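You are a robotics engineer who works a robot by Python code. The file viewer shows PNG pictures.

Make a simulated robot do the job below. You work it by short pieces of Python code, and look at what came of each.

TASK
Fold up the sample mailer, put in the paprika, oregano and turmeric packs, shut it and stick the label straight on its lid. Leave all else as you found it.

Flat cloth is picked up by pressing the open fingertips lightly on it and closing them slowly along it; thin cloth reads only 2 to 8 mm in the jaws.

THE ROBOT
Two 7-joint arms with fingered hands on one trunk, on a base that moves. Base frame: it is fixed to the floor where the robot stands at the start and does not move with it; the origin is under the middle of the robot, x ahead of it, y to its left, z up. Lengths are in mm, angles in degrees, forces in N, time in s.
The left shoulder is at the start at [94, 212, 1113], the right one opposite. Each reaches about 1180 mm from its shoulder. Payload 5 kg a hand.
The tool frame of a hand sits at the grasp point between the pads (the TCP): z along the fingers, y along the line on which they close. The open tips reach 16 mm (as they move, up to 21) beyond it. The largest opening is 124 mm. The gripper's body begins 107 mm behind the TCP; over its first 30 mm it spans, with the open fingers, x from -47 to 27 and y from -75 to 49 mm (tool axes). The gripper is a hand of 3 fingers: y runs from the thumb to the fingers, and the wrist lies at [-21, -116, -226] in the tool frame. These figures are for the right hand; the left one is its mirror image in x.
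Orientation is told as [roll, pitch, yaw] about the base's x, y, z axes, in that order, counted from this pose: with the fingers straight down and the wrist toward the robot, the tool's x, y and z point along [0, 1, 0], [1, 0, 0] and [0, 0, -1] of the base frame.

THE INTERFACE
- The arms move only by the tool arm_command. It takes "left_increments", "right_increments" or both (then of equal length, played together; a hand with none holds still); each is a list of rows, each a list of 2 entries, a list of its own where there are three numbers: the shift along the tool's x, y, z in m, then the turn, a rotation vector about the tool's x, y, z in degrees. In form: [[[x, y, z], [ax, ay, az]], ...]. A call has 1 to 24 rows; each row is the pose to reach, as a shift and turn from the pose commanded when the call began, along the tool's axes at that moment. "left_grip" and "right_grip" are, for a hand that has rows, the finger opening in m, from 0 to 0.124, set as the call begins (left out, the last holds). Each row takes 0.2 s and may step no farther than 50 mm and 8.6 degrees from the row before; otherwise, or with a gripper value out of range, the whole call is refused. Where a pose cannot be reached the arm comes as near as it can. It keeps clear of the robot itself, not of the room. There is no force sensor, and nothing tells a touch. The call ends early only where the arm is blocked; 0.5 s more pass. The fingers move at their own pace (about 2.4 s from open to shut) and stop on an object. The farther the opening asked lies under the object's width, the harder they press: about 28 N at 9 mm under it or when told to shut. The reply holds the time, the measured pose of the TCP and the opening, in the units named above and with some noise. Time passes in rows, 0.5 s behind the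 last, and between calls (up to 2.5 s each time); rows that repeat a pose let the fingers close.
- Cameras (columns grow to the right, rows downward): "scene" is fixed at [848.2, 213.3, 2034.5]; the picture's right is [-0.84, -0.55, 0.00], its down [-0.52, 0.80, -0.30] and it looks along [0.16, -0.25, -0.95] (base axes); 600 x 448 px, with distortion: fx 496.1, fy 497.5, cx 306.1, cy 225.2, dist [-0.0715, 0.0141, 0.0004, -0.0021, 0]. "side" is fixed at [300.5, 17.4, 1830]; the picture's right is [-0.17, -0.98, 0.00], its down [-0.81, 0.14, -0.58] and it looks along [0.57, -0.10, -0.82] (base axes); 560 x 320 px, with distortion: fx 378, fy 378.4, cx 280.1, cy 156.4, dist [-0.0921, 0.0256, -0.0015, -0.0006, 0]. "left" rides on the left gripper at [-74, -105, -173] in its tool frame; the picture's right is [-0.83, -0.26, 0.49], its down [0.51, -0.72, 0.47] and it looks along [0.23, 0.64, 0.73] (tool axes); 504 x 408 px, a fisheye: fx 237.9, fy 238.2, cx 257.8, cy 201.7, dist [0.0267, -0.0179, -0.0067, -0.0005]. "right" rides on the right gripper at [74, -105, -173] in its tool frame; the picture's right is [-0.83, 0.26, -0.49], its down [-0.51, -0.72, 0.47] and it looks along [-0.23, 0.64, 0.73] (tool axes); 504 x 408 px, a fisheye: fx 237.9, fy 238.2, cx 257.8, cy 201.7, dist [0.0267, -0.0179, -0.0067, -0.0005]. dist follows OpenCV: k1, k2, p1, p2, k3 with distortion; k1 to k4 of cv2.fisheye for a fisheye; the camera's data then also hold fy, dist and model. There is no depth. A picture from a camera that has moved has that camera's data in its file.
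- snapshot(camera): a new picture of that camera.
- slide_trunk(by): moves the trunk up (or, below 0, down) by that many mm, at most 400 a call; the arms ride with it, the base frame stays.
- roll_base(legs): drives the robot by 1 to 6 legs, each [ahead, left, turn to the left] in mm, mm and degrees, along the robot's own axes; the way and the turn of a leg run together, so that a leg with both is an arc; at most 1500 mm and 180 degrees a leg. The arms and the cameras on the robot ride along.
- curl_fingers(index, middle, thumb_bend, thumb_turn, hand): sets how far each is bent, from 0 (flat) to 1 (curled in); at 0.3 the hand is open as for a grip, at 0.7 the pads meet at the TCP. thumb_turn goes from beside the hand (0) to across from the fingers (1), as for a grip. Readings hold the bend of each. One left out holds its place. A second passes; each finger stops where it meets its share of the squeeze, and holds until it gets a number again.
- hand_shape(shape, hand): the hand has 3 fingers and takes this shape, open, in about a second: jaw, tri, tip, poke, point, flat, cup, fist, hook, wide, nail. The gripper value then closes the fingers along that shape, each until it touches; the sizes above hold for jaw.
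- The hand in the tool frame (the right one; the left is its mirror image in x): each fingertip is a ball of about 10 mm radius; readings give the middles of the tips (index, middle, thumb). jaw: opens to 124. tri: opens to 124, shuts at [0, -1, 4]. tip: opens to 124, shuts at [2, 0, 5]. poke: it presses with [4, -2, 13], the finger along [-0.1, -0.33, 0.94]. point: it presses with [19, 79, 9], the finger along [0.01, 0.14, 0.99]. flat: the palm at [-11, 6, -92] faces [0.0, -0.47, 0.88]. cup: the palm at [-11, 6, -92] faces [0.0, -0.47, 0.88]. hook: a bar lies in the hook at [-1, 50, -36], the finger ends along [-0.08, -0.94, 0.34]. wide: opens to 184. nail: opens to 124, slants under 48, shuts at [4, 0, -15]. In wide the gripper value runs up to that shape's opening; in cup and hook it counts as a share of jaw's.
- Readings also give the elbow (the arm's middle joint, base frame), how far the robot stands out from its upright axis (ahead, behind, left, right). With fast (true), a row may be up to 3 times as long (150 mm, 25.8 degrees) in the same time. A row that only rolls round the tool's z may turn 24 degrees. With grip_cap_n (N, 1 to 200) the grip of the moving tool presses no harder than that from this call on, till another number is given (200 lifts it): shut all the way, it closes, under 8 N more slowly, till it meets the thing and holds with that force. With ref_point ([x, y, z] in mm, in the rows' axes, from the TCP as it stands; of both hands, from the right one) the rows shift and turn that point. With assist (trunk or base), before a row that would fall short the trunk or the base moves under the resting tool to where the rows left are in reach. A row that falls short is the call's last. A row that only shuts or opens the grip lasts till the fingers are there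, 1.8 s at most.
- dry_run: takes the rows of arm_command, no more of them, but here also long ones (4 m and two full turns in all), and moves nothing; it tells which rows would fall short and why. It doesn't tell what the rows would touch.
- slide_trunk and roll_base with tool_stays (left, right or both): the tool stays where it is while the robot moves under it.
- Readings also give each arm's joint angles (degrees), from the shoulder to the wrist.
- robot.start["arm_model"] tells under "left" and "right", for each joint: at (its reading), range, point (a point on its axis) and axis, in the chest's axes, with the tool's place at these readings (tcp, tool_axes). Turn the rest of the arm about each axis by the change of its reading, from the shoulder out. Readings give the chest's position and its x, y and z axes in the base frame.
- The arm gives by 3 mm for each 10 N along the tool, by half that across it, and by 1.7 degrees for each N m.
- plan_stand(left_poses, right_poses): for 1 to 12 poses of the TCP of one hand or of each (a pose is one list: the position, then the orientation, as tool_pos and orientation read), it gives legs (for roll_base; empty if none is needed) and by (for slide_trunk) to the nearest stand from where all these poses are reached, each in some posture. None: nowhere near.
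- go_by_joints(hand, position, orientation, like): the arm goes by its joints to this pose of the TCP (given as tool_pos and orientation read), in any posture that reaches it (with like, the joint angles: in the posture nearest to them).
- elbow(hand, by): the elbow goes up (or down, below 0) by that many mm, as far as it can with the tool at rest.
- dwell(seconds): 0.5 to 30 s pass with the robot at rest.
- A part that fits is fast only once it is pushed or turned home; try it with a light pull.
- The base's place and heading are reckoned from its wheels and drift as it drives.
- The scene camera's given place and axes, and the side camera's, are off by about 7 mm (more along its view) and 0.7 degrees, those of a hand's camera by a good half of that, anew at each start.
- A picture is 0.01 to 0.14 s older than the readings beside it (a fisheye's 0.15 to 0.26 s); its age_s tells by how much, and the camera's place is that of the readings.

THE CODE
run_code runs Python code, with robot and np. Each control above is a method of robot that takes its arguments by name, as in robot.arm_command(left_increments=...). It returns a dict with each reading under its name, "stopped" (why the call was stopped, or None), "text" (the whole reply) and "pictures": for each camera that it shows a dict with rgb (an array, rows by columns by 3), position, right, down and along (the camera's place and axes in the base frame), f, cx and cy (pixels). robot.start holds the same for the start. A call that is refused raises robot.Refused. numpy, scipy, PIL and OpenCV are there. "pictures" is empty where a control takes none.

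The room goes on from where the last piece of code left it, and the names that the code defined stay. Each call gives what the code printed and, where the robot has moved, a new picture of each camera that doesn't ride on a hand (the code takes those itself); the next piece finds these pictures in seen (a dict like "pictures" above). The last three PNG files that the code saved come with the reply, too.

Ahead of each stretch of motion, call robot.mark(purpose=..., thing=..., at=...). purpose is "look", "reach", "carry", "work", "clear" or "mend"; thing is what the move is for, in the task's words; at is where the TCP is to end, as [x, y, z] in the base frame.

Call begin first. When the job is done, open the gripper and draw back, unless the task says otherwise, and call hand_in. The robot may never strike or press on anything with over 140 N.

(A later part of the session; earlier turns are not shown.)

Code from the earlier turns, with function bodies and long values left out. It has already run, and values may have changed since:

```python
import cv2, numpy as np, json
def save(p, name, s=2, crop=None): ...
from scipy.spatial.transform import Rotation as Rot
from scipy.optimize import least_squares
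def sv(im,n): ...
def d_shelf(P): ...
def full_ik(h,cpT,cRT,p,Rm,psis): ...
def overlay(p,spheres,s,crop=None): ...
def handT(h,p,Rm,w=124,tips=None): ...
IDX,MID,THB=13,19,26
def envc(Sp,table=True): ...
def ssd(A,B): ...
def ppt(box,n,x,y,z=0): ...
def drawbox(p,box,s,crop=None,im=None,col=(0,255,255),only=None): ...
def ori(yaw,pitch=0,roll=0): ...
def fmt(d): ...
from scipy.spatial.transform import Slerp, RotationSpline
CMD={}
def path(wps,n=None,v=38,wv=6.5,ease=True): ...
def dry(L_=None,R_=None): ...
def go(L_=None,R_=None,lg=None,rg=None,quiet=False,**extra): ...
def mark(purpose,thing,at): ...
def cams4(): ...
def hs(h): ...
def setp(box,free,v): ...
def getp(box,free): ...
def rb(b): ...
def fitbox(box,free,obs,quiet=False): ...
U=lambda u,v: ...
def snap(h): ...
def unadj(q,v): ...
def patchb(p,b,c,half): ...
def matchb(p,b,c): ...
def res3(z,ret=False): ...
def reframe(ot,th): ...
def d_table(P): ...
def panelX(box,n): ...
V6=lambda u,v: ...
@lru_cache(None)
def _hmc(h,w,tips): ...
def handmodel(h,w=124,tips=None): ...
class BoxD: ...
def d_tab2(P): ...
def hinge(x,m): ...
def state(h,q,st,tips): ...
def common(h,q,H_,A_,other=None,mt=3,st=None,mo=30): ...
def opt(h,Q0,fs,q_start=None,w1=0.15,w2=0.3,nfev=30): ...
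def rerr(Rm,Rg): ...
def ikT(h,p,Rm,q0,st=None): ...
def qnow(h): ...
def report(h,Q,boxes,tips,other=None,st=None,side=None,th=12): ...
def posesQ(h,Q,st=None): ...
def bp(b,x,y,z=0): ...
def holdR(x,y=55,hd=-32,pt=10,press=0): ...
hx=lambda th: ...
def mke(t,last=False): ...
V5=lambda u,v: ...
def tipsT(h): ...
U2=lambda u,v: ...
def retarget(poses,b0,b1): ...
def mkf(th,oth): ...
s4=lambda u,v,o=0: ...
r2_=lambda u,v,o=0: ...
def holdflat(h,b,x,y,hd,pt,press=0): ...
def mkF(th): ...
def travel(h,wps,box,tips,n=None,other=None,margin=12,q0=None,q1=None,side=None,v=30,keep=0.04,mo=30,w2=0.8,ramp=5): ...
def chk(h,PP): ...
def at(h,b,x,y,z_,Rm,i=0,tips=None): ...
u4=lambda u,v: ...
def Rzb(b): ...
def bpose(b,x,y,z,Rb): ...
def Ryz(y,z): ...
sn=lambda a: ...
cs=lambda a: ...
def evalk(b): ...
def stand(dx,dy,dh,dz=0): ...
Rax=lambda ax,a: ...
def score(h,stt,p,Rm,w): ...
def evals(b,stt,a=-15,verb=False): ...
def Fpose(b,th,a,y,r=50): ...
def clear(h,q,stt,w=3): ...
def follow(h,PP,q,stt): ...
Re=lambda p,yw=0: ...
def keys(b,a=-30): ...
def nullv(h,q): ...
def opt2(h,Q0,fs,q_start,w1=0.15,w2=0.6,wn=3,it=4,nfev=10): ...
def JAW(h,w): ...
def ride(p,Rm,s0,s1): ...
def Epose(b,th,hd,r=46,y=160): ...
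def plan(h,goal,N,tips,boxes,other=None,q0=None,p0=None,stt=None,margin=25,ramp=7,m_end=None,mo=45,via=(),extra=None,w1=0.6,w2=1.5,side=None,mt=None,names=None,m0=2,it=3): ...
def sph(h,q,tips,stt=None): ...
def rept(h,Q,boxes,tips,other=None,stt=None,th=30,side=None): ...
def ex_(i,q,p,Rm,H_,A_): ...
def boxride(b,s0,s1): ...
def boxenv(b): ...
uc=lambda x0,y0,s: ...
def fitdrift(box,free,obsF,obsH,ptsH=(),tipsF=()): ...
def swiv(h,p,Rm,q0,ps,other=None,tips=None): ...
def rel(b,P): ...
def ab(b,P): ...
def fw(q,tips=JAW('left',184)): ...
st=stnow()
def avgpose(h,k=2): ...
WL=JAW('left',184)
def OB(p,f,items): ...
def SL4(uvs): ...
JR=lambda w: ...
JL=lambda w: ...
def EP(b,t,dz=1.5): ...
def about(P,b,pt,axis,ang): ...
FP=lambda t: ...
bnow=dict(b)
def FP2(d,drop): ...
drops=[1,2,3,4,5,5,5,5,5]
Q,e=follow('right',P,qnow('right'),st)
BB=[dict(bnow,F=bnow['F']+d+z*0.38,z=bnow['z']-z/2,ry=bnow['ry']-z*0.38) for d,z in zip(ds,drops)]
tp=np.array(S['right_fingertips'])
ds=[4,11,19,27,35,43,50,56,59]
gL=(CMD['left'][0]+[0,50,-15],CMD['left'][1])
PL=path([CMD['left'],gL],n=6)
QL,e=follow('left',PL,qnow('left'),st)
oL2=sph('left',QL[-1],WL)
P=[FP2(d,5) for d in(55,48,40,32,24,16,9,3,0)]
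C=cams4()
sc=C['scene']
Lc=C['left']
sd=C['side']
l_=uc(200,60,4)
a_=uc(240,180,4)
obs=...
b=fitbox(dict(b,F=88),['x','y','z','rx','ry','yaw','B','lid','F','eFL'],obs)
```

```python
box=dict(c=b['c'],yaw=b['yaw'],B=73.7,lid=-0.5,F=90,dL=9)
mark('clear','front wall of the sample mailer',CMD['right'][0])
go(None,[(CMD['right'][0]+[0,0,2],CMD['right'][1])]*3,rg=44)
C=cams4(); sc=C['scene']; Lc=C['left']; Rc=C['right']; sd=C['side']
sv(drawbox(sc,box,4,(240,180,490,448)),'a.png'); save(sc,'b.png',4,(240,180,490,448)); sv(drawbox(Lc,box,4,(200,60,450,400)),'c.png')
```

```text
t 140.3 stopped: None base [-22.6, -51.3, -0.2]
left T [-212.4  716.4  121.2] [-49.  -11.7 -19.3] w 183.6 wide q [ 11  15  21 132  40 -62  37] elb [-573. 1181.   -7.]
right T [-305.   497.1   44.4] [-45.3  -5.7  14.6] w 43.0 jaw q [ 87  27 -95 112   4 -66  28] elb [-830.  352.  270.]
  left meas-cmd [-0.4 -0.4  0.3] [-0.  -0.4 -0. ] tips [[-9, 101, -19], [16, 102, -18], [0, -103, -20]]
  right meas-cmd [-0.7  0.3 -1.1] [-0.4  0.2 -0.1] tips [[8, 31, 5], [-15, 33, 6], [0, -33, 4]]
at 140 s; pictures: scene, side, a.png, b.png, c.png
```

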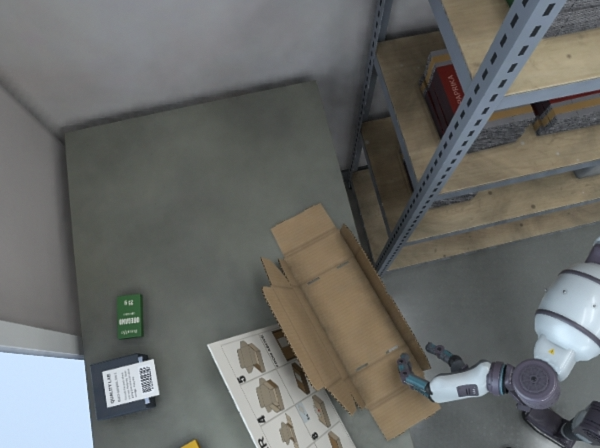

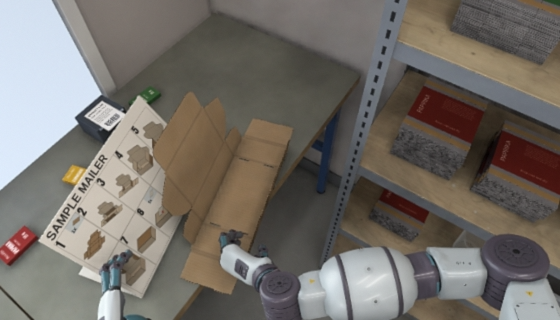

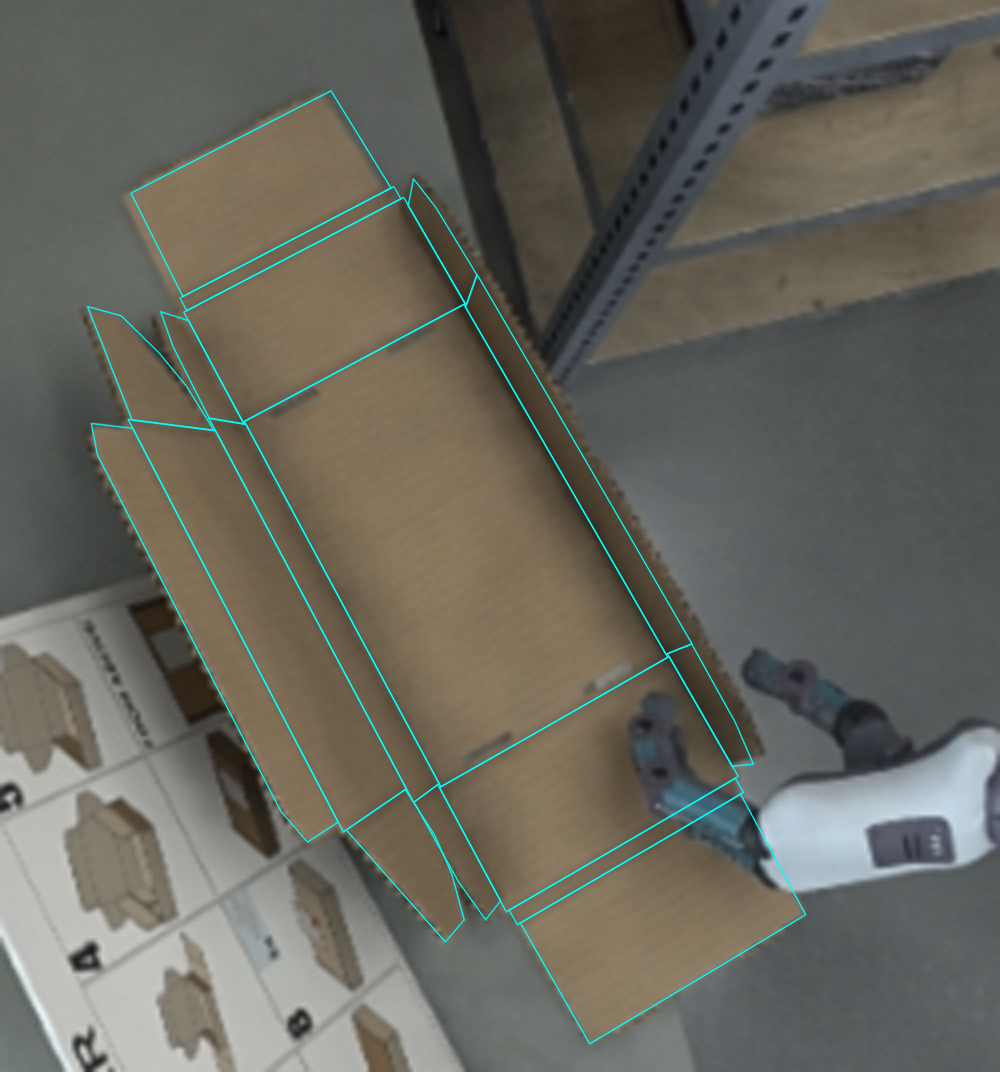

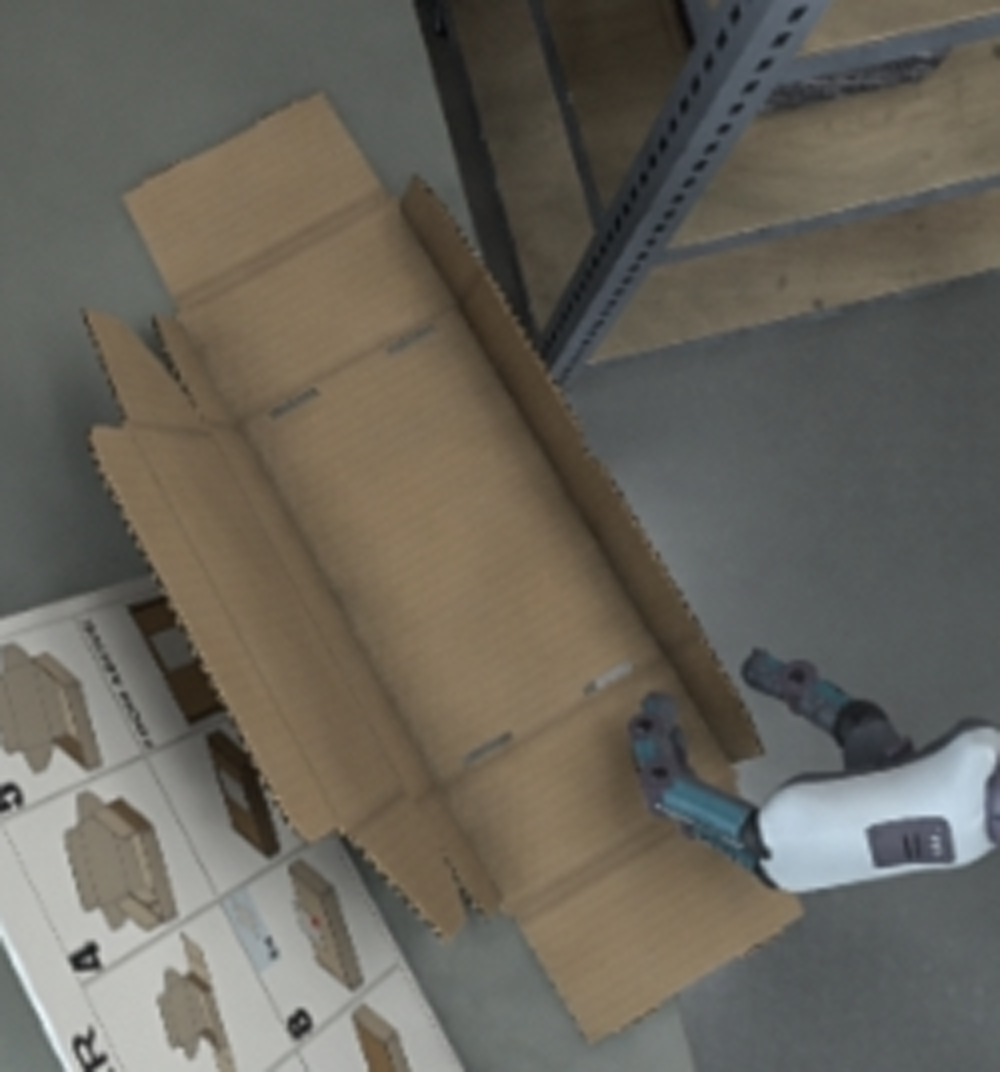

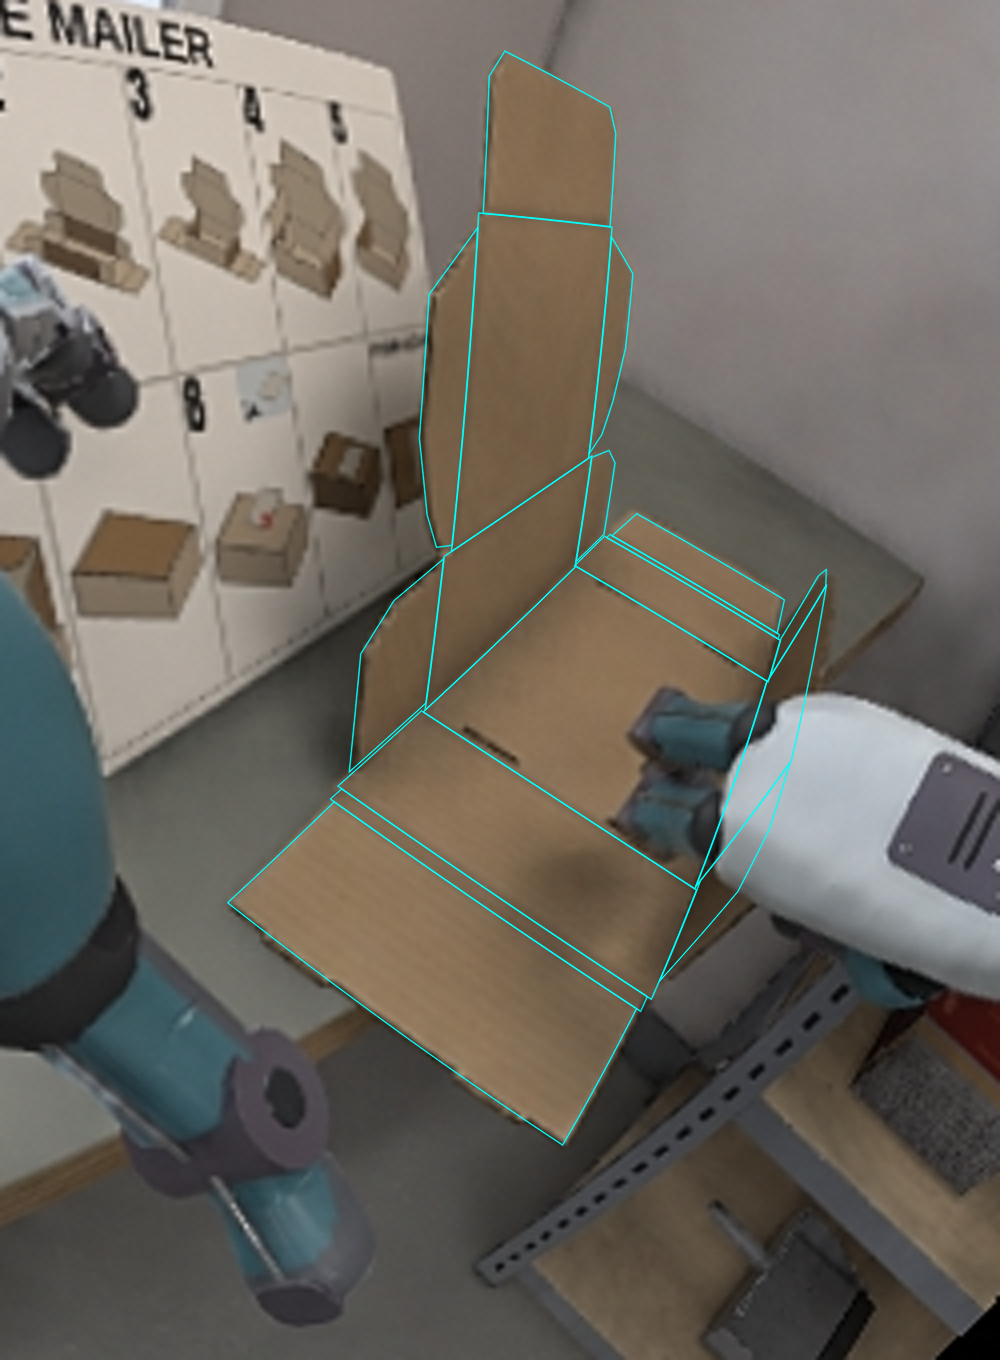

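```python
l_=uc(200,60,4); a_=uc(240,180,4)
obs=OB(Lc,l_,SL4([(489,745),None,None,None])+[('IL',(-71,280),(560,1146)),('IL',(71,280),(228,904))])
obs+=OB(sc,a_,SL4([(488,749),(608,679),(294,404),(412,340)])+[('IR',(-71,-280),(323,92)),('IR',(71,-280),(123,195)),('IL',(71,280),(591,1045)),('IL',(-71,280),(803,912)),('eFR',(-135,-190),(417,175)),('eFL',(-135,190),(763,755)),('dR',(272,-178),(84,311)),('eBR',(135,-190),(155,318)),('F',(-154,0),(584,448))])
box=fitbox(dict(box,F=84),['x','y','yaw','B','F'],obs)
def pushangle(b,name,Sp,th0=0,thmax=175,upd_=None):
    """least angle >= th0 at which the spheres lie on the outer side of the panel"""
    for th in np.arange(thmax,th0-1,-1.):
        bb=dict(b); bb[name]=th
        if upd_: bb.update(upd_(th))
        D=BoxD(bb,[name]).d(Sp)[0]
        if D.min()<0: return th+1,int(D.argmin()),BoxD(bb,[name]).local(Sp[:,:3])[0,D.argmin()].round()
    return th0,-1,None
Re=lambda p,yw=0:Rax('z',yw)@Ryz([1,0,0],[0,-cs(p),-sn(p)])
for (x,y,z,w,p) in((5,158,30,184,45),(5,158,32,150,45),(6,156,36,124,45),(7,150,40,90,45),(8,140,42,70,45),(8,120,44,70,45),(8,100,46,70,45),(8,92,46,70,45),(8,92,46,80,45),(8,98,46,85,45),(12,96,46,80,45)):
    H_=handT('left',*bpose(box,x,y,z,Re(p)),tips=JL(w))
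    a=pushangle(box,'eBL',H_[8:20],upd_=lambda t:dict(B=box['B']+11*cs(t))); c=pushangle(box,'eFL',H_[20:27],upd_=lambda t:dict(F=box['F']+11*cs(t)))
    bb=dict(box,B=box['B']+11*cs(a[0]),F=box['F']+11*cs(c[0])); D=BoxD(bb,['dL','lid','B','F','base','SL']).d(H_).min(1)
    print((x,y,z,w),a,c,D.round())
```

```text
{'c': (-190.5, 366.1), 'yaw': 14.1, 'B': 74.1, 'lid': -0.5, 'F': 83.9, 'dL': 9.0} res [[-0.7, 0.4], [0.9, -0.5], [-0.4, 0.0], [0.1, 0.2], [0.2, 0.1], [0.2, -0.2], [-0.2, -0.2], [-0.0, 0.2], [0.1, 0.5], [-0.2, -0.3], [0.5, 0.1], [-0.4, 0.1], [-0.5, 0.5], [-0.2, -0.2], [-0.0, -0.7], [1.5, -0.1]]
(5, 158, 30, 184) (0, -1, None) (0, -1, None) [33. 56. 43. 48. 59. 32.]
(5, 158, 32, 150) (np.float64(7.0), 3, array([141., 176., -12.])) (np.float64(10.0), 5, array([-124.,  174.,  -13.])) [30. 48. 28. 34. 45. 16.]
(6, 156, 36, 124) (np.float64(29.0), 5, array([113., 144., -11.])) (np.float64(30.0), 6, array([-109.,  153.,  -10.])) [26. 43. 17. 26. 35.  9.]
(7, 150, 40, 90) (np.float64(66.0), 5, array([113., 148., -11.])) (np.float64(59.0), 6, array([-112.,  157.,  -11.])) [21. 42. 21. 30. 34. 13.]
(8, 140, 42, 70) (np.float64(88.0), 5, array([111., 153., -11.])) (np.float64(78.0), 6, array([-112.,  162.,  -10.])) [19. 39. 26. 35. 27. 15.]
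(8, 120, 44, 70) (np.float64(118.0), 5, array([110., 155., -11.])) (np.float64(105.0), 6, array([-110.,  161.,  -11.])) [18. 30. 22. 31. 18. 17.]
(8, 100, 46, 70) (np.float64(137.0), 5, array([110., 166., -10.])) (np.float64(126.0), 6, array([-109.,  168.,  -10.])) [22. 24. 19. 32. 19. 21.]
(8, 92, 46, 70) (np.float64(143.0), 5, array([109., 171., -10.])) (np.float64(132.0), 6, array([-108.,  172.,  -10.])) [24. 24. 18. 33. 19. 25.]
(8, 92, 46, 80) (np.float64(147.0), 5, array([111., 168., -11.])) (np.float64(136.0), 6, array([-109.,  168.,  -10.])) [22. 22. 16. 30. 19. 25.]
(8, 98, 46, 85) (np.float64(145.0), 5, array([112., 162., -10.])) (np.float64(133.0), 6, array([-110.,  163.,  -10.])) [20. 22. 15. 28. 19. 22.]
(12, 96, 46, 80) (np.float64(148.0), 5, array([112., 163., -11.])) (np.float64(130.0), 6, array([-109.,  169.,  -10.])) [18. 19. 13. 33. 19. 23.]
at 140 s; pictures: none, as the robot has not moved
```

```python
def sideang(u,s='L'):
    a=min(u,91); be=min(u,40)*0.95+max(u-91,0); return {'S'+s:a,'T'+s:min(be*0.55,92),'I'+s:be-min(be*0.55,92)}
B0=dict(c=(0,0),yaw=0)
def tipon(u,d,x,s='L'):
    return ppt(dict(B0,**sideang(u,s)),'I'+s,x,(206+d)*(1 if s=='L' else -1),-10.75)
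def fingerpose(h,tip,Rm,w):
    t=JAW(h,w)[:2].mean(0); t[0]=0; return np.array(tip,float)-Rm@t,Rm
# (tip, pitch, opening, state u)
FL=[((-38,262,-36),55,124,0),((-38,260,-12),55,124,4),((-38,258,18),55,124,10)]
for u,d,x,p,w in((20,58,-38,55,124),(28,58,-38,54,124),(36,58,-38,53,124),(46,57,-36,52,124),(57,56,-33,50,124),(68,55,-28,48,124),(79,54,-22,46,124),(89,53,-17,44,124)):
    FL.append((tipon(u,d,x),p,w,u))
n1f=len(FL)
for u,d,x,p,w in((97,53,-14,41,119),(108,52,-11,37,109),(120,52,-9,33,98),(132,52,-7,29,88),(143,52,-6,26,78),(152,52,-5,23,68),(159,52,-5,21,58)):
    FL.append((tipon(u,d,x),p,w,u))
n2f=len(FL)
for u,d,x,p,w in((175,53,-5,16,52),(190,54,-5,12,43),(203,55,-5,8,33),(216,55,-5,4,22),(228,55,-5,1,13),(232,55,-5,0,10)):
    FL.append((tipon(u,d,x),p,w,u))
bE=dict(box,eBL=88,eFL=88)
PFL=[fingerpose('left',t,ori(-90,p),w) for t,p,w,u in FL]
for (t,p,w,u),P_ in zip(FL,PFL):
    bb=dict(bE,**sideang(u)); H_=handT('left',*ab(box,P_),tips=JL(w)); bd=BoxD(bb,['IL','TL','SL','eFL','eBL','F','dL','base']); D=bd.d(H_)
    print(u,np.round(t),P_[0].round(),w,'thumb',(P_[0]+P_[1]@JL(w)[2]).round()[1:],' '.join(f'{n}:{D[j].min():.0f}#{D[j].argmin()}' for j,n in enumerate(bd.n) if D[j].min()<20),fmt({k:v for k,v in envc(H_).items() if v<45}))
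```

```text
0 [-38 262 -36] [-38. 307. -92.] 124 thumb [ 346. -152.] IL:6#17 table:24
4 [-38 260 -12] [-38. 305. -68.] 124 thumb [ 344. -128.] IL:-1#17 table:23
10 [-38 258  18] [-38. 303. -38.] 124 thumb [342. -98.] IL:-3#17 table:28
20 [-38. 252.  61.] [-38. 297.   5.] 124 thumb [336. -56.] IL:-1#18 
28 [-38. 237.  85.] [-38. 283.  30.] 124 thumb [323. -30.] IL:-1#19 
36 [-38. 217. 105.] [-38. 264.  51.] 124 thumb [305.  -8.] IL:-0#19 
46 [-36. 194. 121.] [-36. 242.  67.] 124 thumb [284.   9.] IL:-0#19 table:44
57 [-33. 170. 132.] [-33. 219.  80.] 124 thumb [263.  23.] IL:-0#19 table:40
68 [-28. 144. 138.] [-28. 196.  88.] 124 thumb [242.  32.] IL:-0#19 table:37
79 [-22. 118. 139.] [-22. 171.  91.] 124 thumb [219.  37.] IL:-0#19 table:33
89 [-17.  95. 136.] [-17. 150.  90.] 124 thumb [200.  38.] IL:-0#19 table:29
97 [-14.  85. 132.] [-14. 140.  90.] 119 thumb [191.  42.] IL:-0#19 table:33
108 [-11.  77. 124.] [-11. 131.  90.] 109 thumb [181.  48.] IL:-0#13 table:38
120 [ -9.  69. 115.] [ -9. 121.  87.] 98 thumb [169.  53.] IL:-0#13 table:43
132 [ -7.  63. 105.] [ -7. 112.  83.] 88 thumb [158.  54.] IL:-0#13 table:44
143 [-6. 60. 94.] [ -6. 105.  77.] 78 thumb [149.  53.] IL:-0#13 SL:19#26 eFL:17#26 table:43
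152 [-5. 58. 85.] [ -5. 100.  73.] 68 thumb [140.  53.] IL:-0#13 SL:10#26 eFL:9#26 eBL:17#26 table:43
159 [-5. 58. 78.] [-5. 96. 69.] 58 thumb [132.  52.] IL:-0#13 TL:13#25 SL:2#26 eFL:1#26 eBL:12#26 table:42
175 [-5. 60. 62.] [-5. 96. 57.] 52 thumb [130.  44.] IL:-0#13 TL:15#25 SL:0#26 eFL:-1#26 eBL:9#26 table:34
190 [-5. 66. 48.] [-5. 97. 46.] 43 thumb [128.  36.] IL:-0#13 TL:17#24 SL:-2#26 eFL:-3#26 eBL:7#26 table:26
203 [-5. 74. 37.] [ -5. 100.  38.] 33 thumb [127.  31.] IL:-0#13 TL:16#22 SL:-3#26 eFL:-4#26 eBL:5#26 base:20#26 table:21
216 [-5. 84. 28.] [ -5. 105.  32.] 22 thumb [127.  27.] IL:-0#13 TL:13#22 SL:-3#26 eFL:-4#26 eBL:4#26 base:16#26 table:17
228 [-5. 95. 24.] [ -5. 112.  29.] 13 thumb [129.  25.] IL:-0#13 TL:14#22 SL:-1#26 eFL:-2#26 eBL:5#26 base:12#13 table:14
232 [-5. 99. 23.] [ -5. 114.  28.] 10 thumb [130.  25.] IL:-0#13 TL:14#22 SL:-1#26 eFL:-1#26 eBL:5#26 base:11#13 table:13
at 140 s; pictures: none, as the robot has not moved
```

```python
EARS=[((5,160,30),184),((6,156,36),124),((4,140,42),70),((3,104,46),70)]
Lp=[(bpose(box,*xyz,Re(45)),w) for xyz,w in EARS]+[(ab(box,P_),f[2]) for P_,f in zip(PFL,FL)][::3]+[(ab(box,PFL[-1]),10)]
q=np.array([27,10,-9,119,-25,-78,80.]); SWL=[]
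for k,(P_,w) in enumerate(Lp):
    if k==4: q=np.array([6,14,12,123,53,-50,-45.])
    q=ikT('left',*P_,q); SWL.append(sph('left',q,JL(w)))
SWL=np.concatenate(SWL)
bdl=[BoxD(dict(bE,**sideang(u)),['IL']) for u in(110,125,143,160,175)]+[BoxD(dict(box,B=88,F=95),['B','lid','tuck','F','dL','dR']),BoxD(dict(box,eFL=130,eBL=130),['eFL','eBL','F'])]
J0=JR(0)
def fh(q):
    p,Rm,H_,A_=state('right',q,st,J0); Sp=np.r_[H_,A_[8:]]; tp=H_[[IDX,MID,THB],:3]; l=(tp.mean(0)-[*box['c'],0])@Rzb(box)
    return np.concatenate([hinge(np.min([b_.d(Sp).min(0) for b_ in bdl],0),22),common('right',q,H_,A_,SWL,mt=-20,mo=45),hinge(d_shelf(Sp[:,:3])-Sp[:,3],70)*.5,[2*(tp[:,2].min()-7),0.5*(tp[0,2]-tp[1,2]),0.3*(tp[2,2]-tp[0,2]),0.15*(l[0]-5),0.15*(l[1]+35)]])
for q0 in([60,5,-40,70,20,-75,-30],[80,10,-70,70,35,-65,-20],[55,0,-15,70,20,-75,-45]):
    so=least_squares(fh,np.array(q0,float)); p,Rm,H_,A_=state('right',so.x,st,J0); pr,Rr=rel(box,(p,Rm))
    print(round(so.cost),so.x.round(),pr.round(),'z',Rr[:,2].round(2),'y',Rr[:,1].round(2),round(ssd(np.r_[H_,A_[4:]],SWL)),fmt(envc(np.r_[H_,A_],False)),[round(b_.d(H_).min()) for b_ in bdl])
    swiv('right',p,Rm,so.x,[20,30,40,50,60,70])
```

```text
173 [  77.   40.  -82.   92.   33.  -27. -160.] [-115.  -34.   20.] z [ 0.97 -0.26  0.  ] y [-0.06 -0.23 -0.97] 114 shelf:70 board:239 wall:517 [114, 97, 82, 76, 76, 21, 20]
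20 [ 42  12 -19  92  35 -56 143] [-895.  570.   24.] shelf:162 board:465 wall:609 table:285 
30 [ 44  19 -27  92  38 -52 150] [-920.  527.   44.] shelf:156 board:470 wall:603 table:289 
40 [ 48  24 -36  92  39 -47 158] [-940.  486.   71.] shelf:147 board:474 wall:594 table:292 
50 [ 53  30 -45  92  40 -42 166] [-953.  446.  104.] shelf:132 board:478 wall:579 table:295 
60 [ 60  34 -56  92  40 -37 175] [-960.  410.  143.] shelf:117 board:481 wall:564 table:298 
70 [  67   37  -67   92   38  -33 -175] [-959.  378.  186.] shelf:99 board:483 wall:546 table:299 
1617 [ 63.  11. -29.  73.  51. -66. -42.] [-70. -34.  14.] z [ 0.16 -0.14 -0.98] y [0.99 0.02 0.16] 42 shelf:60 board:170 wall:504 [42, 35, 34, 41, 52, -6, -7]
20 [ 61   7 -22  74  46 -69 -46] [-772.  501.  108.] shelf:97 board:400 wall:544 table:230 
30 [ 63  12 -31  74  52 -65 -41] [-793.  468.  125.] shelf:93 board:404 wall:539 table:234 
40 [ 67  17 -40  74  58 -60 -37] [-811.  437.  149.] shelf:88 board:408 wall:535 table:237 
50 [ 71  21 -49  74  64 -54 -34] [-824.  408.  178.] shelf:79 board:412 wall:526 table:241 
60 [ 76  24 -59  74  70 -48 -31] [-832.  382.  211.] shelf:69 board:415 wall:516 table:245 
70 [ 82  27 -70  74  76 -42 -28] [-836.  361.  248.] shelf:61 board:418 wall:508 table:248 
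181 [ 69.  39. -76.  82.  52.  21.   2.] [-121.  -26.   18.] z [ 0.78 -0.29 -0.55] y [ 0.55 -0.09  0.83] 99 shelf:70 board:242 wall:517 [81, 67, 56, 57, 65, 24, 20]
20 [ 40  13 -15  82 101 -34 -86] [-907.  572.   21.] shelf:116 board:496 wall:563 table:298 
30 [ 42  19 -23  82 112 -27 -90] [-933.  535.   38.] shelf:111 board:500 wall:558 table:302 
40 [ 45  24 -32  82 127 -21 -98] [-953.  498.   61.] shelf:106 board:504 wall:553 table:304 
50 [  50   29  -42   82  149  -17 -114] [-966.  462.   90.] shelf:102 board:507 wall:549 table:306 
60 [  55   34  -52   82  180  -15 -138] [-973.  429.  122.] shelf:92 board:509 wall:539 table:308 
70 [  62   37  -64   82 -149  -17 -163] [-973.  398.  159.] shelf:81 board:510 wall:528 table:308
at 140 s; pictures: none, as the robot has not moved
```

```python
sols=[]
for hdg,pt,ps in((0,-5,30),(-25,-5,30),(-25,0,55),(-50,0,45)):
    P_=bpose(box,10,-35,13,ori(hdg,pt)); q0=[x for x in full_ik('right',*st,*P_,[ps])[3][0] if x[5]<0 and x[1]<90][0]
    so=least_squares(fh,q0); p,Rm,H_,A_=state('right',so.x,st,J0); pr,Rr=rel(box,(p,Rm)); sols.append(so.x)
    print(round(so.cost),so.x.round(),pr.round(),'z',Rr[:,2].round(2),'y',Rr[:,1].round(2),round(ssd(np.r_[H_,A_[4:]],SWL)),fmt(envc(np.r_[H_,A_],False)),[round(b_.d(H_).min()) for b_ in bdl])
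    swiv('right',p,Rm,so.x,[20,40,60,80])
```

```text
3 [ 75.   4. -38.  55.  44. -69.  -3.] [ -1. -35.  16.] z [ 0.    0.19 -0.98] y [ 0.88 -0.47 -0.09] 45 shelf:109 board:97 wall:518 [68, 55, 49, 53, 62, 22, 36]
20 [ 72  -1 -26  55  34 -73  -8] [-679.  500.  179.] shelf:118 board:322 wall:556 table:196 
40 [ 77   6 -44  55  49 -67  -1] [-704.  452.  210.] shelf:105 board:328 wall:550 table:204 
60 [ 85  11 -63  55  64 -59   5] [-718.  413.  256.] shelf:91 board:333 wall:537 table:210 
80 [ 93  14 -83  55  80 -50   9] [-719.  387.  313.] shelf:81 board:337 wall:528 table:217 
3 [ 73.   1. -30.  55.  38. -72.  -7.] [ -1. -35.  16.] z [ 0.    0.19 -0.98] y [ 0.88 -0.47 -0.09] 45 shelf:115 board:97 wall:518 [68, 55, 49, 53, 62, 22, 36]
20 [ 72  -1 -26  55  34 -73  -8] [-679.  500.  179.] shelf:118 board:322 wall:556 table:196 
40 [ 77   6 -44  55  49 -67  -1] [-704.  452.  210.] shelf:105 board:328 wall:550 table:204 
60 [ 85  11 -63  55  64 -59   5] [-718.  413.  256.] shelf:91 board:333 wall:537 table:210 
80 [ 93  14 -83  55  80 -50   9] [-719.  387.  313.] shelf:81 board:337 wall:528 table:217 
3 [ 89.  13. -74.  55.  73. -54.   7.] [ -1. -35.  16.] z [ 0.    0.19 -0.98] y [ 0.88 -0.47 -0.09] 45 shelf:84 board:97 wall:518 [68, 55, 49, 53, 62, 22, 36]
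20 [ 72  -1 -26  55  34 -73  -8] [-679.  500.  179.] shelf:118 board:322 wall:556 table:196 
40 [ 77   6 -44  55  49 -67  -1] [-704.  452.  210.] shelf:105 board:328 wall:550 table:204 
60 [ 85  11 -63  55  64 -59   5] [-718.  413.  256.] shelf:91 board:333 wall:537 table:210 
80 [ 93  14 -83  55  80 -50   9] [-719.  387.  313.] shelf:81 board:337 wall:528 table:217 
3 [ 87.   7. -68.  54.  46. -73.  55.] [  6. -35.  16.] z [ 0.01  0.27 -0.96] y [ 0.33 -0.91 -0.25] 45 shelf:134 board:106 wall:541 [60, 48, 40, 41, 53, 22, 60]
20 [ 73  -5 -29  54  11 -82  37] [-649.  524.  189.] shelf:171 board:283 wall:611 table:191 
40 [ 79   1 -47  54  27 -79  46] [-670.  474.  219.] shelf:151 board:288 wall:598 table:200 
60 [ 86   6 -65  54  43 -74  54] [-681.  435.  265.] shelf:136 board:293 wall:583 table:212 
80 [ 95   9 -84  54  59 -66  61] [-681.  410.  322.] shelf:125 board:297 wall:572 table:221
at 140 s; pictures: none, as the robot has not moved
```

```python
ph,Rh=posesQ('right',[sols[2]])[0]
def lowtip(p,Rm,tips,z): 
    p=np.array(p,float); p[2]+=z-(p+np.array(tips)@Rm.T)[:,2].min(); return p,Rm
holdR=lowtip(ph,Rh,J0,11.5); print(holdR[0].round(1))
oL=sph('left',qnow('left'),WL)
N=15; tpR=[JR(w) for w in np.maximum(44-np.maximum(np.arange(N)-1,0)*10.,0)]
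aboveR=(holdR[0]+[0,0,18],Rh)
cr=CMD['right']; via=[(cr[0]+[0,8,60],cr[1]),bpose(box,-35,40,125,Rzb(box).T@Slerp([0,1],Rot.from_matrix([cr[1],Rh]))(0.65).as_matrix()),(holdR[0]+[-3,5,70],Rh)]
tpR=[JR(44)]*3+[JR(w) for w in np.maximum(44-np.arange(1,N-2)*10.,0)]
QR,PR=plan('right',aboveR,N,tpR,box,oL,via=via,margin=25,m0=12,ramp=5,m_end=15,p0=cr,w1=0.5,w2=1.2)
rept('right',QR,box,tpR,oL)
oRs=[sph('right',q,t) for q,t in zip(QR,tpR)]
preL=bpose(box,5,200,68,Re(45))
QL,PL=plan('left',preL,N,WL,box,oRs,margin=25,m0=25,m_end=15,p0=CMD['left'],mo=50)
rept('left',QL,box,WL,oRs)
```

```text
[-182.6  330.9   20.1]
cost 82 ikerr 0.0 step 39 5.6
0 [-82, 122, 67] [89, 28, -93, 111, 9, -66, 27]  | F:21#19 eFL:21#26
1 [-84, 93, 88] [91, 28, -91, 109, 14, -66, 27]  | F:22#26 eFL:29#25
2 [-82, 69, 103] [92, 28, -89, 106, 18, -66, 26]  | F:25#26
3 [-78, 49, 113] [94, 28, -88, 103, 23, -66, 25]  | F:25#26
4 [-71, 31, 118] [95, 27, -87, 100, 27, -65, 24]  | F:26#26
5 [-64, 16, 119] [95, 26, -86, 96, 32, -64, 23]  | F:26#26
6 [-57, 3, 116] [95, 25, -85, 92, 36, -63, 22]  | F:26#26
7 [-50, -7, 110] [95, 23, -83, 87, 41, -62, 20]  | F:26#26
8 [-43, -16, 102] [95, 22, -82, 83, 45, -61, 19]  | F:26#26
9 [-36, -22, 93] [95, 21, -81, 79, 50, -60, 17]  | F:28#25
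10 [-28, -28, 83] [94, 19, -80, 74, 54, -59, 16]  | F:29#25
11 [-21, -31, 72] [93, 18, -78, 70, 59, -58, 14]  | 
12 [-14, -34, 61] [92, 16, -76, 65, 63, -57, 12]  | 
13 [-7, -35, 50] [91, 15, -75, 61, 68, -57, 10] table:33 | 
14 [-1, -36, 38] [90, 13, -72, 56, 72, -56, 8] table:20 | base:17#19
cost 83 ikerr 0.0 step 17 2.8
0 [62, 336, 111] [12, 13, 19, 131, 36, -63, 39] board:43 | 
1 [59, 325, 104] [14, 12, 18, 131, 32, -64, 41] board:40 | 
2 [55, 314, 98] [15, 10, 16, 131, 28, -65, 43] board:37 | 
3 [52, 303, 92] [16, 8, 15, 130, 24, -66, 44] board:36 | 
4 [48, 292, 88] [17, 6, 14, 130, 20, -67, 46] board:35 | 
5 [45, 282, 84] [18, 4, 12, 130, 15, -68, 47] board:35 | 
6 [42, 272, 81] [19, 2, 11, 129, 11, -69, 49] board:35 | 
7 [40, 262, 78] [20, 0, 10, 129, 7, -69, 50] board:35 | 
8 [38, 254, 76] [20, -2, 9, 128, 3, -70, 52] board:35 | 
9 [36, 245, 73] [21, -4, 8, 127, -2, -70, 53] board:35 | 
10 [34, 238, 71] [22, -6, 7, 127, -6, -70, 55] board:35 | 
11 [31, 230, 69] [22, -8, 7, 126, -11, -69, 57] board:37 | 
12 [26, 222, 67] [23, -10, 6, 125, -15, -69, 59] board:40 | 
13 [18, 212, 67] [23, -13, 5, 124, -20, -69, 61]  | 
14 [5, 200, 68] [24, -16, 4, 124, -24, -69, 63]  | eFL:25#26 eBL:26#13
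at 140 s; pictures: none, as the robot has not moved
```

```python
def seqL(pe=45):
    pre=bpose(box,5,200,68,Re(pe)); e0=bpose(box,5,160,30,Re(pe)); e1=bpose(box,3,104,46,Re(pe)); out=bpose(box,0,190,85,Re(pe))
    f0=ab(box,(PFL[0][0]+[0,45,10],PFL[0][1]))
    P=path([CMD['left'],pre],n=8)+path([pre,e0],n=2)+path([e0,e1],n=3)+path([e1,out],n=3)+path([out,bpose(box,-40,330,40,Slerp([0,1],Rot.from_matrix([Re(pe),PFL[0][1]]))(0.6).as_matrix()),f0],n=14)+[ab(box,x) for x in PFL]
    return P
P=seqL(); o=full_ik('left',*st,*CMD['left'],[0,10,20,35,50,65])
for i,ps in enumerate([0,10,20,35,50,65]):
    q=o[3][i][np.abs(o[3][i]-qnow('left')).sum(1).argmin()]; Q,e=follow('left',P,q,st)
    cl=[envc(state('left',x,st,WL)[3]) for x in Q]
    print(ps,o[1][i].round(),q.round().astype(int),round(e),'ears',Q[9].round().astype(int),'f0',Q[30].round().astype(int),'end',Q[-1].round().astype(int),'q2',Q[:,1].min().round(),Q[:,1].max().round(),'q4',Q[:,3].max().round(),'q6',Q[:,5].min().round(),Q[:,5].max().round(),'tab',round(min(c['table'] for c in cl)),'brd',round(min(c['board'] for c in cl)))
```

```text
0 [-627. 1054.  -28.] [ 19  -1  29 132  39 -74  22] 0 ears [ 26 -21   7 116 -27 -61  62] f0 [  3  32 -13 106 -10  15  35] end [ 73  43 -62  99  50 -59  24] q2 -21.0 50.0 q4 134.0 q6 -73.0 16.0 tab 63 brd 109
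10 [-601. 1119.  -22.] [ 15   7  25 132  40 -68  29] 0 ears [ 26 -21   7 116 -27 -61  62] f0 [  3  32 -13 106 -10  15  35] end [ 73  43 -62  99  50 -59  24] q2 -21.0 50.0 q4 134.0 q6 -69.0 16.0 tab 63 brd 109
20 [-571. 1180.   -7.] [ 11  15  21 132  40 -62  37] 0 ears [ 25 -18   4 116 -26 -62  65] f0 [  3  32 -12 106 -12  15  36] end [ 74  44 -64  99  50 -59  24] q2 -20.0 50.0 q4 134.0 q6 -70.0 16.0 tab 64 brd 109
35 [-517. 1261.   35.] [  7  27  15 132  38 -53  50] 0 ears [ 25  -7  -3 116 -25 -67  77] f0 [  2  28  -8 106 -29  16  52] end [ 85  46 -78  99  53 -52  31] q2 -9.0 54.0 q4 134.0 q6 -75.0 18.0 tab 77 brd 112
50 [-458. 1323.   97.] [  4  40  10 132  33 -45  66] 0 ears [ 27   4 -11 116 -22 -72  88] f0 [  1  22  -3 106 -48  20  67] end [ 95  47 -93  99  55 -46  37] q2 1.0 56.0 q4 134.0 q6 -79.0 22.0 tab 78 brd 117
65 [-397. 1362.  173.] [  1  53   5 132  24 -38  84] 0 ears [ 30  15 -20 116 -19 -76 100] f0 [  1  10   6 106 -70  31  82] end [  47   12  -12   99 -154   86  170] q2 10.0 49.0 q4 134.0 q6 -84.0 86.0 tab 71 brd 145
at 140 s; pictures: none, as the robot has not moved
```

```python
FL=[((-38,260,-34),30,184,0),((-38,259,-10),30,184,4),((-38,258,18),30,184,10)]
for u,d,x,p,w in((19,58,-38,30,184),(28,58,-38,30,184),(38,58,-38,30,184)): FL.append((tipon(u,d,x),p,w,u))
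nA=len(FL)
for u,d,x,p,w in((46,57,-36,31,179),(55,56,-33,32,169),(65,55,-30,33,158),(74,54,-26,34,148),(83,54,-22,35,137),(89,53,-18,36,126)): FL.append((tipon(u,d,x),p,w,u))
nB=len(FL)
for u,d,x,p,w in((97,53,-14,35,119),(108,52,-11,33,109),(120,52,-9,31,98),(132,52,-7,28,88),(143,52,-6,25,78),(152,52,-5,23,68),(159,52,-5,21,58)): FL.append((tipon(u,d,x),p,w,u))
nC=len(FL)
for u,d,x,p,w in((175,53,-5,16,52),(190,54,-5,12,43),(203,55,-5,8,33),(216,55,-5,4,22),(228,55,-5,1,13),(232,55,-5,0,10)): FL.append((tipon(u,d,x),p,w,u))
PFL=[fingerpose('left',t,ori(-90,p),w) for t,p,w,u in FL]
def showFL(h,FL,PFL,b,s='L'):
  for (t,p,w,u),P_ in zip(FL,PFL):
    bb=dict(b,**sideang(u,s)); H_=handT(h,*ab(b,P_),tips=JAW(h,w)); bd=BoxD(bb,['I'+s,'T'+s,'S'+s,'eF'+s,'eB'+s,'F','d'+s,'base','lid']); D=bd.d(H_)
    print(u,np.round(t),P_[0].round(),w,'thumb',(P_[0]+P_[1]@JAW(h,w)[2]).round()[1:],' '.join(f'{n}:{D[j].min():.0f}#{D[j].argmin()}' for j,n in enumerate(bd.n) if D[j].min()<20),fmt({k:v for k,v in envc(H_).items() if v<45}))
showFL('left',FL[:nC],PFL,bE)
for pe in(45,35):
  P=seqL(pe)
  for i,ps in enumerate([0,10,20,35,50,65]):
    if ps<20: continue
    q=o[3][i][np.abs(o[3][i]-qnow('left')).sum(1).argmin()]; Q,e=follow('left',P,q,st)
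    cl=[envc(state('left',x,st,WL)[3]) for x in Q]
    print(pe,ps,round(e),'ears',Q[9].round().astype(int),'f0',Q[30].round().astype(int),'end',Q[-1].round().astype(int),'q2',Q[:,1].min().round(),Q[:,1].max().round(),'q4',Q[:,3].max().round(),'q6',Q[:,5].min().round(),Q[:,5].max().round(),'tab',round(min(c['table'] for c in cl)),'brd',round(min(c['board'] for c in cl)))
sv(overlay(sd,hs('left'),8,(85,235,175,320)),'a.png'); sv(overlay(C['right'],hs('left'),4,(280,0,504,150)),'b.png')
```

```text
0 [-38 260 -34] [ -38.  338. -101.] 184 thumb [ 437. -136.] IL:-1#16 table:23
4 [-38 259 -10] [-38. 337. -77.] 184 thumb [ 436. -112.] IL:-7#17 table:23
10 [-38 258  18] [-38. 336. -49.] 184 thumb [435. -84.] IL:-7#17 table:27
19 [-38. 253.  57.] [-38. 332. -10.] 184 thumb [431. -45.] IL:-4#18 
28 [-38. 237.  85.] [-38. 315.  18.] 184 thumb [414. -17.] IL:-1#19 
38 [-38. 212. 109.] [-38. 290.  42.] 184 thumb [389.   7.] IL:-1#19 
46 [-36. 194. 121.] [-36. 270.  55.] 179 thumb [365.  18.] IL:-1#19 
55 [-33. 174. 130.] [-33. 247.  69.] 169 thumb [335.  30.] IL:-0#19 
65 [-30. 151. 136.] [-30. 221.  81.] 158 thumb [301.  40.] IL:-0#19 
74 [-26. 130. 139.] [-26. 197.  88.] 148 thumb [270.  46.] IL:-0#19 
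83 [-22. 109. 138.] [-22. 172.  94.] 137 thumb [238.  50.] IL:-0#19 
89 [-18.  95. 136.] [-18. 156.  97.] 126 thumb [214.  52.] IL:-0#19 table:44
97 [-14.  85. 132.] [-14. 144.  96.] 119 thumb [200.  54.] IL:-0#19 table:45
108 [-11.  77. 124.] [-11. 133.  93.] 109 thumb [186.  56.] IL:-0#19 
120 [ -9.  69. 115.] [ -9. 122.  89.] 98 thumb [171.  56.] IL:-0#13 
132 [ -7.  63. 105.] [ -7. 113.  84.] 88 thumb [159.  56.] IL:-0#13 
143 [-6. 60. 94.] [ -6. 106.  78.] 78 thumb [149.  54.] IL:-0#13 SL:19#26 eFL:18#26 table:44
152 [-5. 58. 85.] [ -5. 100.  73.] 68 thumb [140.  53.] IL:-0#13 SL:10#26 eFL:9#26 eBL:17#26 table:43
159 [-5. 58. 78.] [-5. 96. 69.] 58 thumb [132.  52.] IL:-0#13 TL:13#25 SL:2#26 eFL:1#26 eBL:12#26 table:42
45 20 0 ears [ 25 -18   4 116 -26 -62  65] f0 [  5  45 -18 118  22 -18  14] end [ 58  34 -39  99  42 -71  11] q2 -20.0 49.0 q4 136.0 q6 -71.0 -16.0 tab 41 brd 113
45 35 0 ears [ 25  -7  -3 116 -25 -67  77] f0 [  8  50 -24 118   8 -16  32] end [ 65  39 -50  99  46 -65  18] q2 -9.0 56.0 q4 136.0 q6 -75.0 -14.0 tab 61 brd 109
45 50 0 ears [ 27   4 -11 116 -22 -72  88] f0 [ 11  54 -29 118  -6 -16  48] end [ 72  43 -61  99  49 -60  23] q2 1.0 62.0 q4 136.0 q6 -79.0 -14.0 tab 65 brd 109
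45 65 0 ears [ 30  15 -20 116 -19 -76 100] f0 [ 16  58 -36 118 -20 -17  66] end [ 80  45 -72  99  52 -55  28] q2 11.0 67.0 q4 136.0 q6 -84.0 -16.0 tab 61 brd 110
35 20 0 ears [ 22 -21   8 116 -20 -50  64] f0 [  6  47 -20 118  17 -17  20] end [ 61  36 -43  99  44 -69  14] q2 -21.0 52.0 q4 134.0 q6 -69.0 -15.0 tab 46 brd 111
35 35 0 ears [ 21 -13   2 116 -22 -53  75] f0 [  8  49 -23 118   9 -16  30] end [ 64  38 -49  99  46 -66  17] q2 -15.0 56.0 q4 134.0 q6 -66.0 -14.0 tab 58 brd 110
35 50 0 ears [ 22  -2  -5 116 -23 -57  88] f0 [ 11  53 -28 118  -4 -16  46] end [ 71  42 -59  99  49 -61  22] q2 -5.0 61.0 q4 134.0 q6 -65.0 -14.0 tab 66 brd 109
35 65 0 ears [ 24  10 -14 116 -23 -62 101] f0 [ 15  57 -35 118 -17 -17  62] end [ 79  45 -70  99  52 -56  27] q2 7.0 66.0 q4 134.0 q6 -69.0 -15.0 tab 62 brd 110
at 140 s; pictures: a.png, b.png
```

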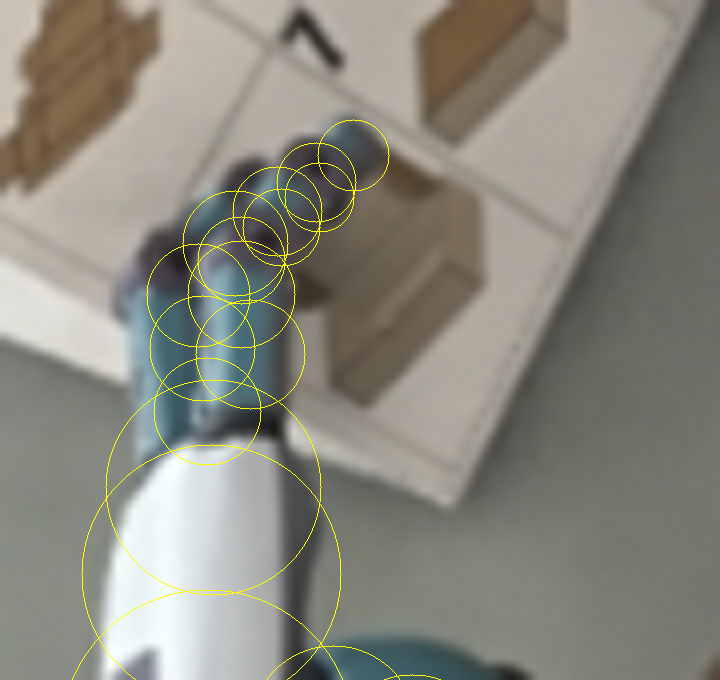

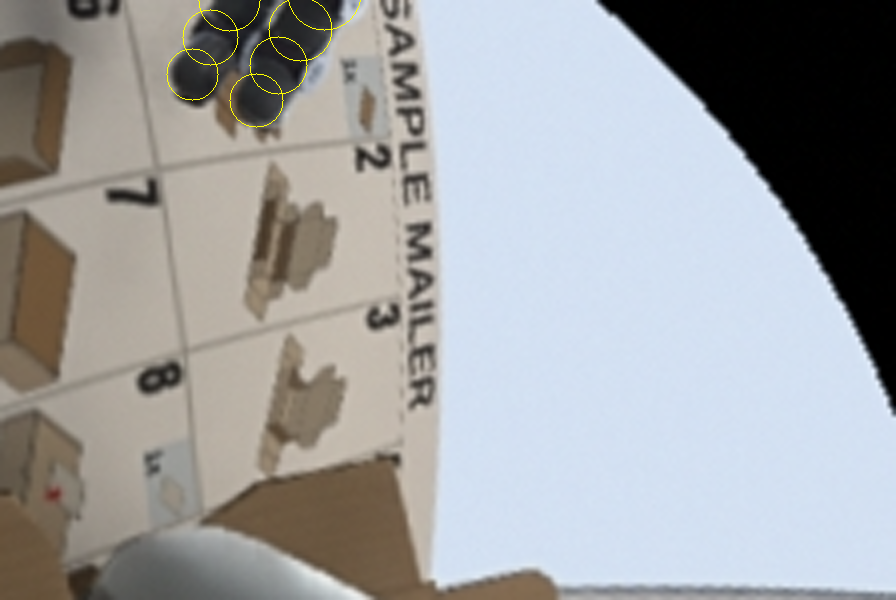

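```python
t_=dry(PL+path([preL,bpose(box,5,160,30,Re(45)),bpose(box,3,104,46,Re(45))],n=8),PR)
print(t_)
```

```text
dry: every row is in reach
every row is in reach
left fingertips at the last pose, as now bent (base frame): [[801.0, 177.0, 917.0], [786.0, 186.0, 899.0], [699.0, 0.0, 911.0]]
right fingertips at the last pose, as now bent (base frame): [[900.0, 39.0, 885.0], [913.0, 20.0, 881.0], [852.0, -4.0, 890.0]]
at 140 s; pictures: scene, side
```

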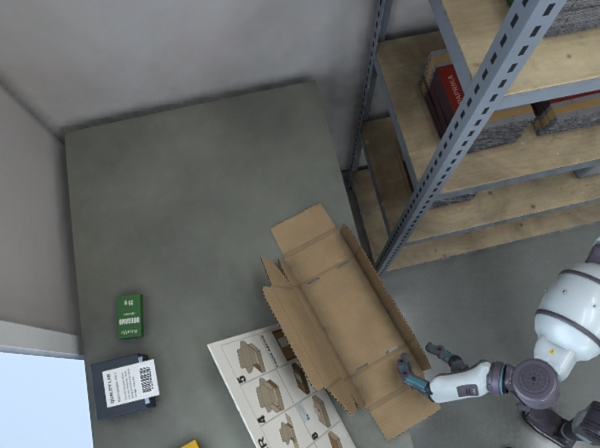

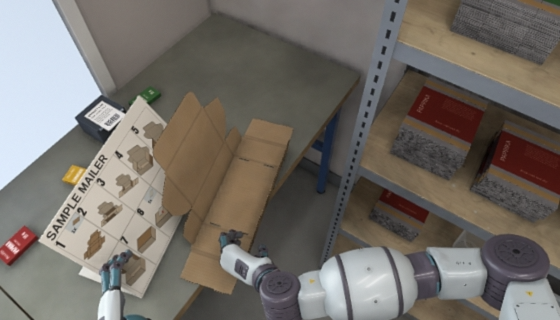

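```python
PRd=PR+[(holdR[0]+[0,0,dz],Rh) for dz in(8,2,-2,-4.5)]
mark('reach','floor of the sample mailer',PRd[-1][0])
go(None,PRd[:4],quiet=True)
PL2=path([CMD['left']]+PL[1::3]+[PL[-1]],n=15)
go(PL2,PRd[4:],rg=0); print(QL[-1].round(),QR[-1].round())
C=cams4(); sc=C['scene']; Lc=C['left']; Rc=C['right']; sd=C['side']
sv(drawbox(sc,box,4,(240,180,490,448)),'a.png'); sv(drawbox(Lc,box,2.5),'b.png'); sv(drawbox(Rc,box,2.5),'c.png')
```

```text
t 146.0 stopped: None base [-22.6, -51.3, -0.2]
left T [-234.1  561.    67.9] [-45.    0.   14.1] w 183.6 wide q [ 26   9 -12 123 -19 -78  90] elb [-542. 1046.  -15.]
right T [-183.7  330.    18.6] [  9.6   5.  -14.4] w 0.0 jaw q [ 88  13 -72  56  71 -55   8] elb [-724.  393.  284.]
  left meas-cmd [ 0.2 -0.3 -0.1] [ 0. -0.  0.] tips [[-9, 101, -19], [16, 102, -18], [0, -103, -20]]
  right meas-cmd [-1.1 -0.9  3. ] [-0.3 -0.2 -0.1] tips [[10, 2, 3], [-16, 5, 4], [-3, 5, -1]]
[ 24. -16.   4. 124. -24. -69.  63.] [ 90.  13. -72.  56.  72. -56.   8.]
at 146 s; pictures: scene, side, a.png, b.png, c.png
```

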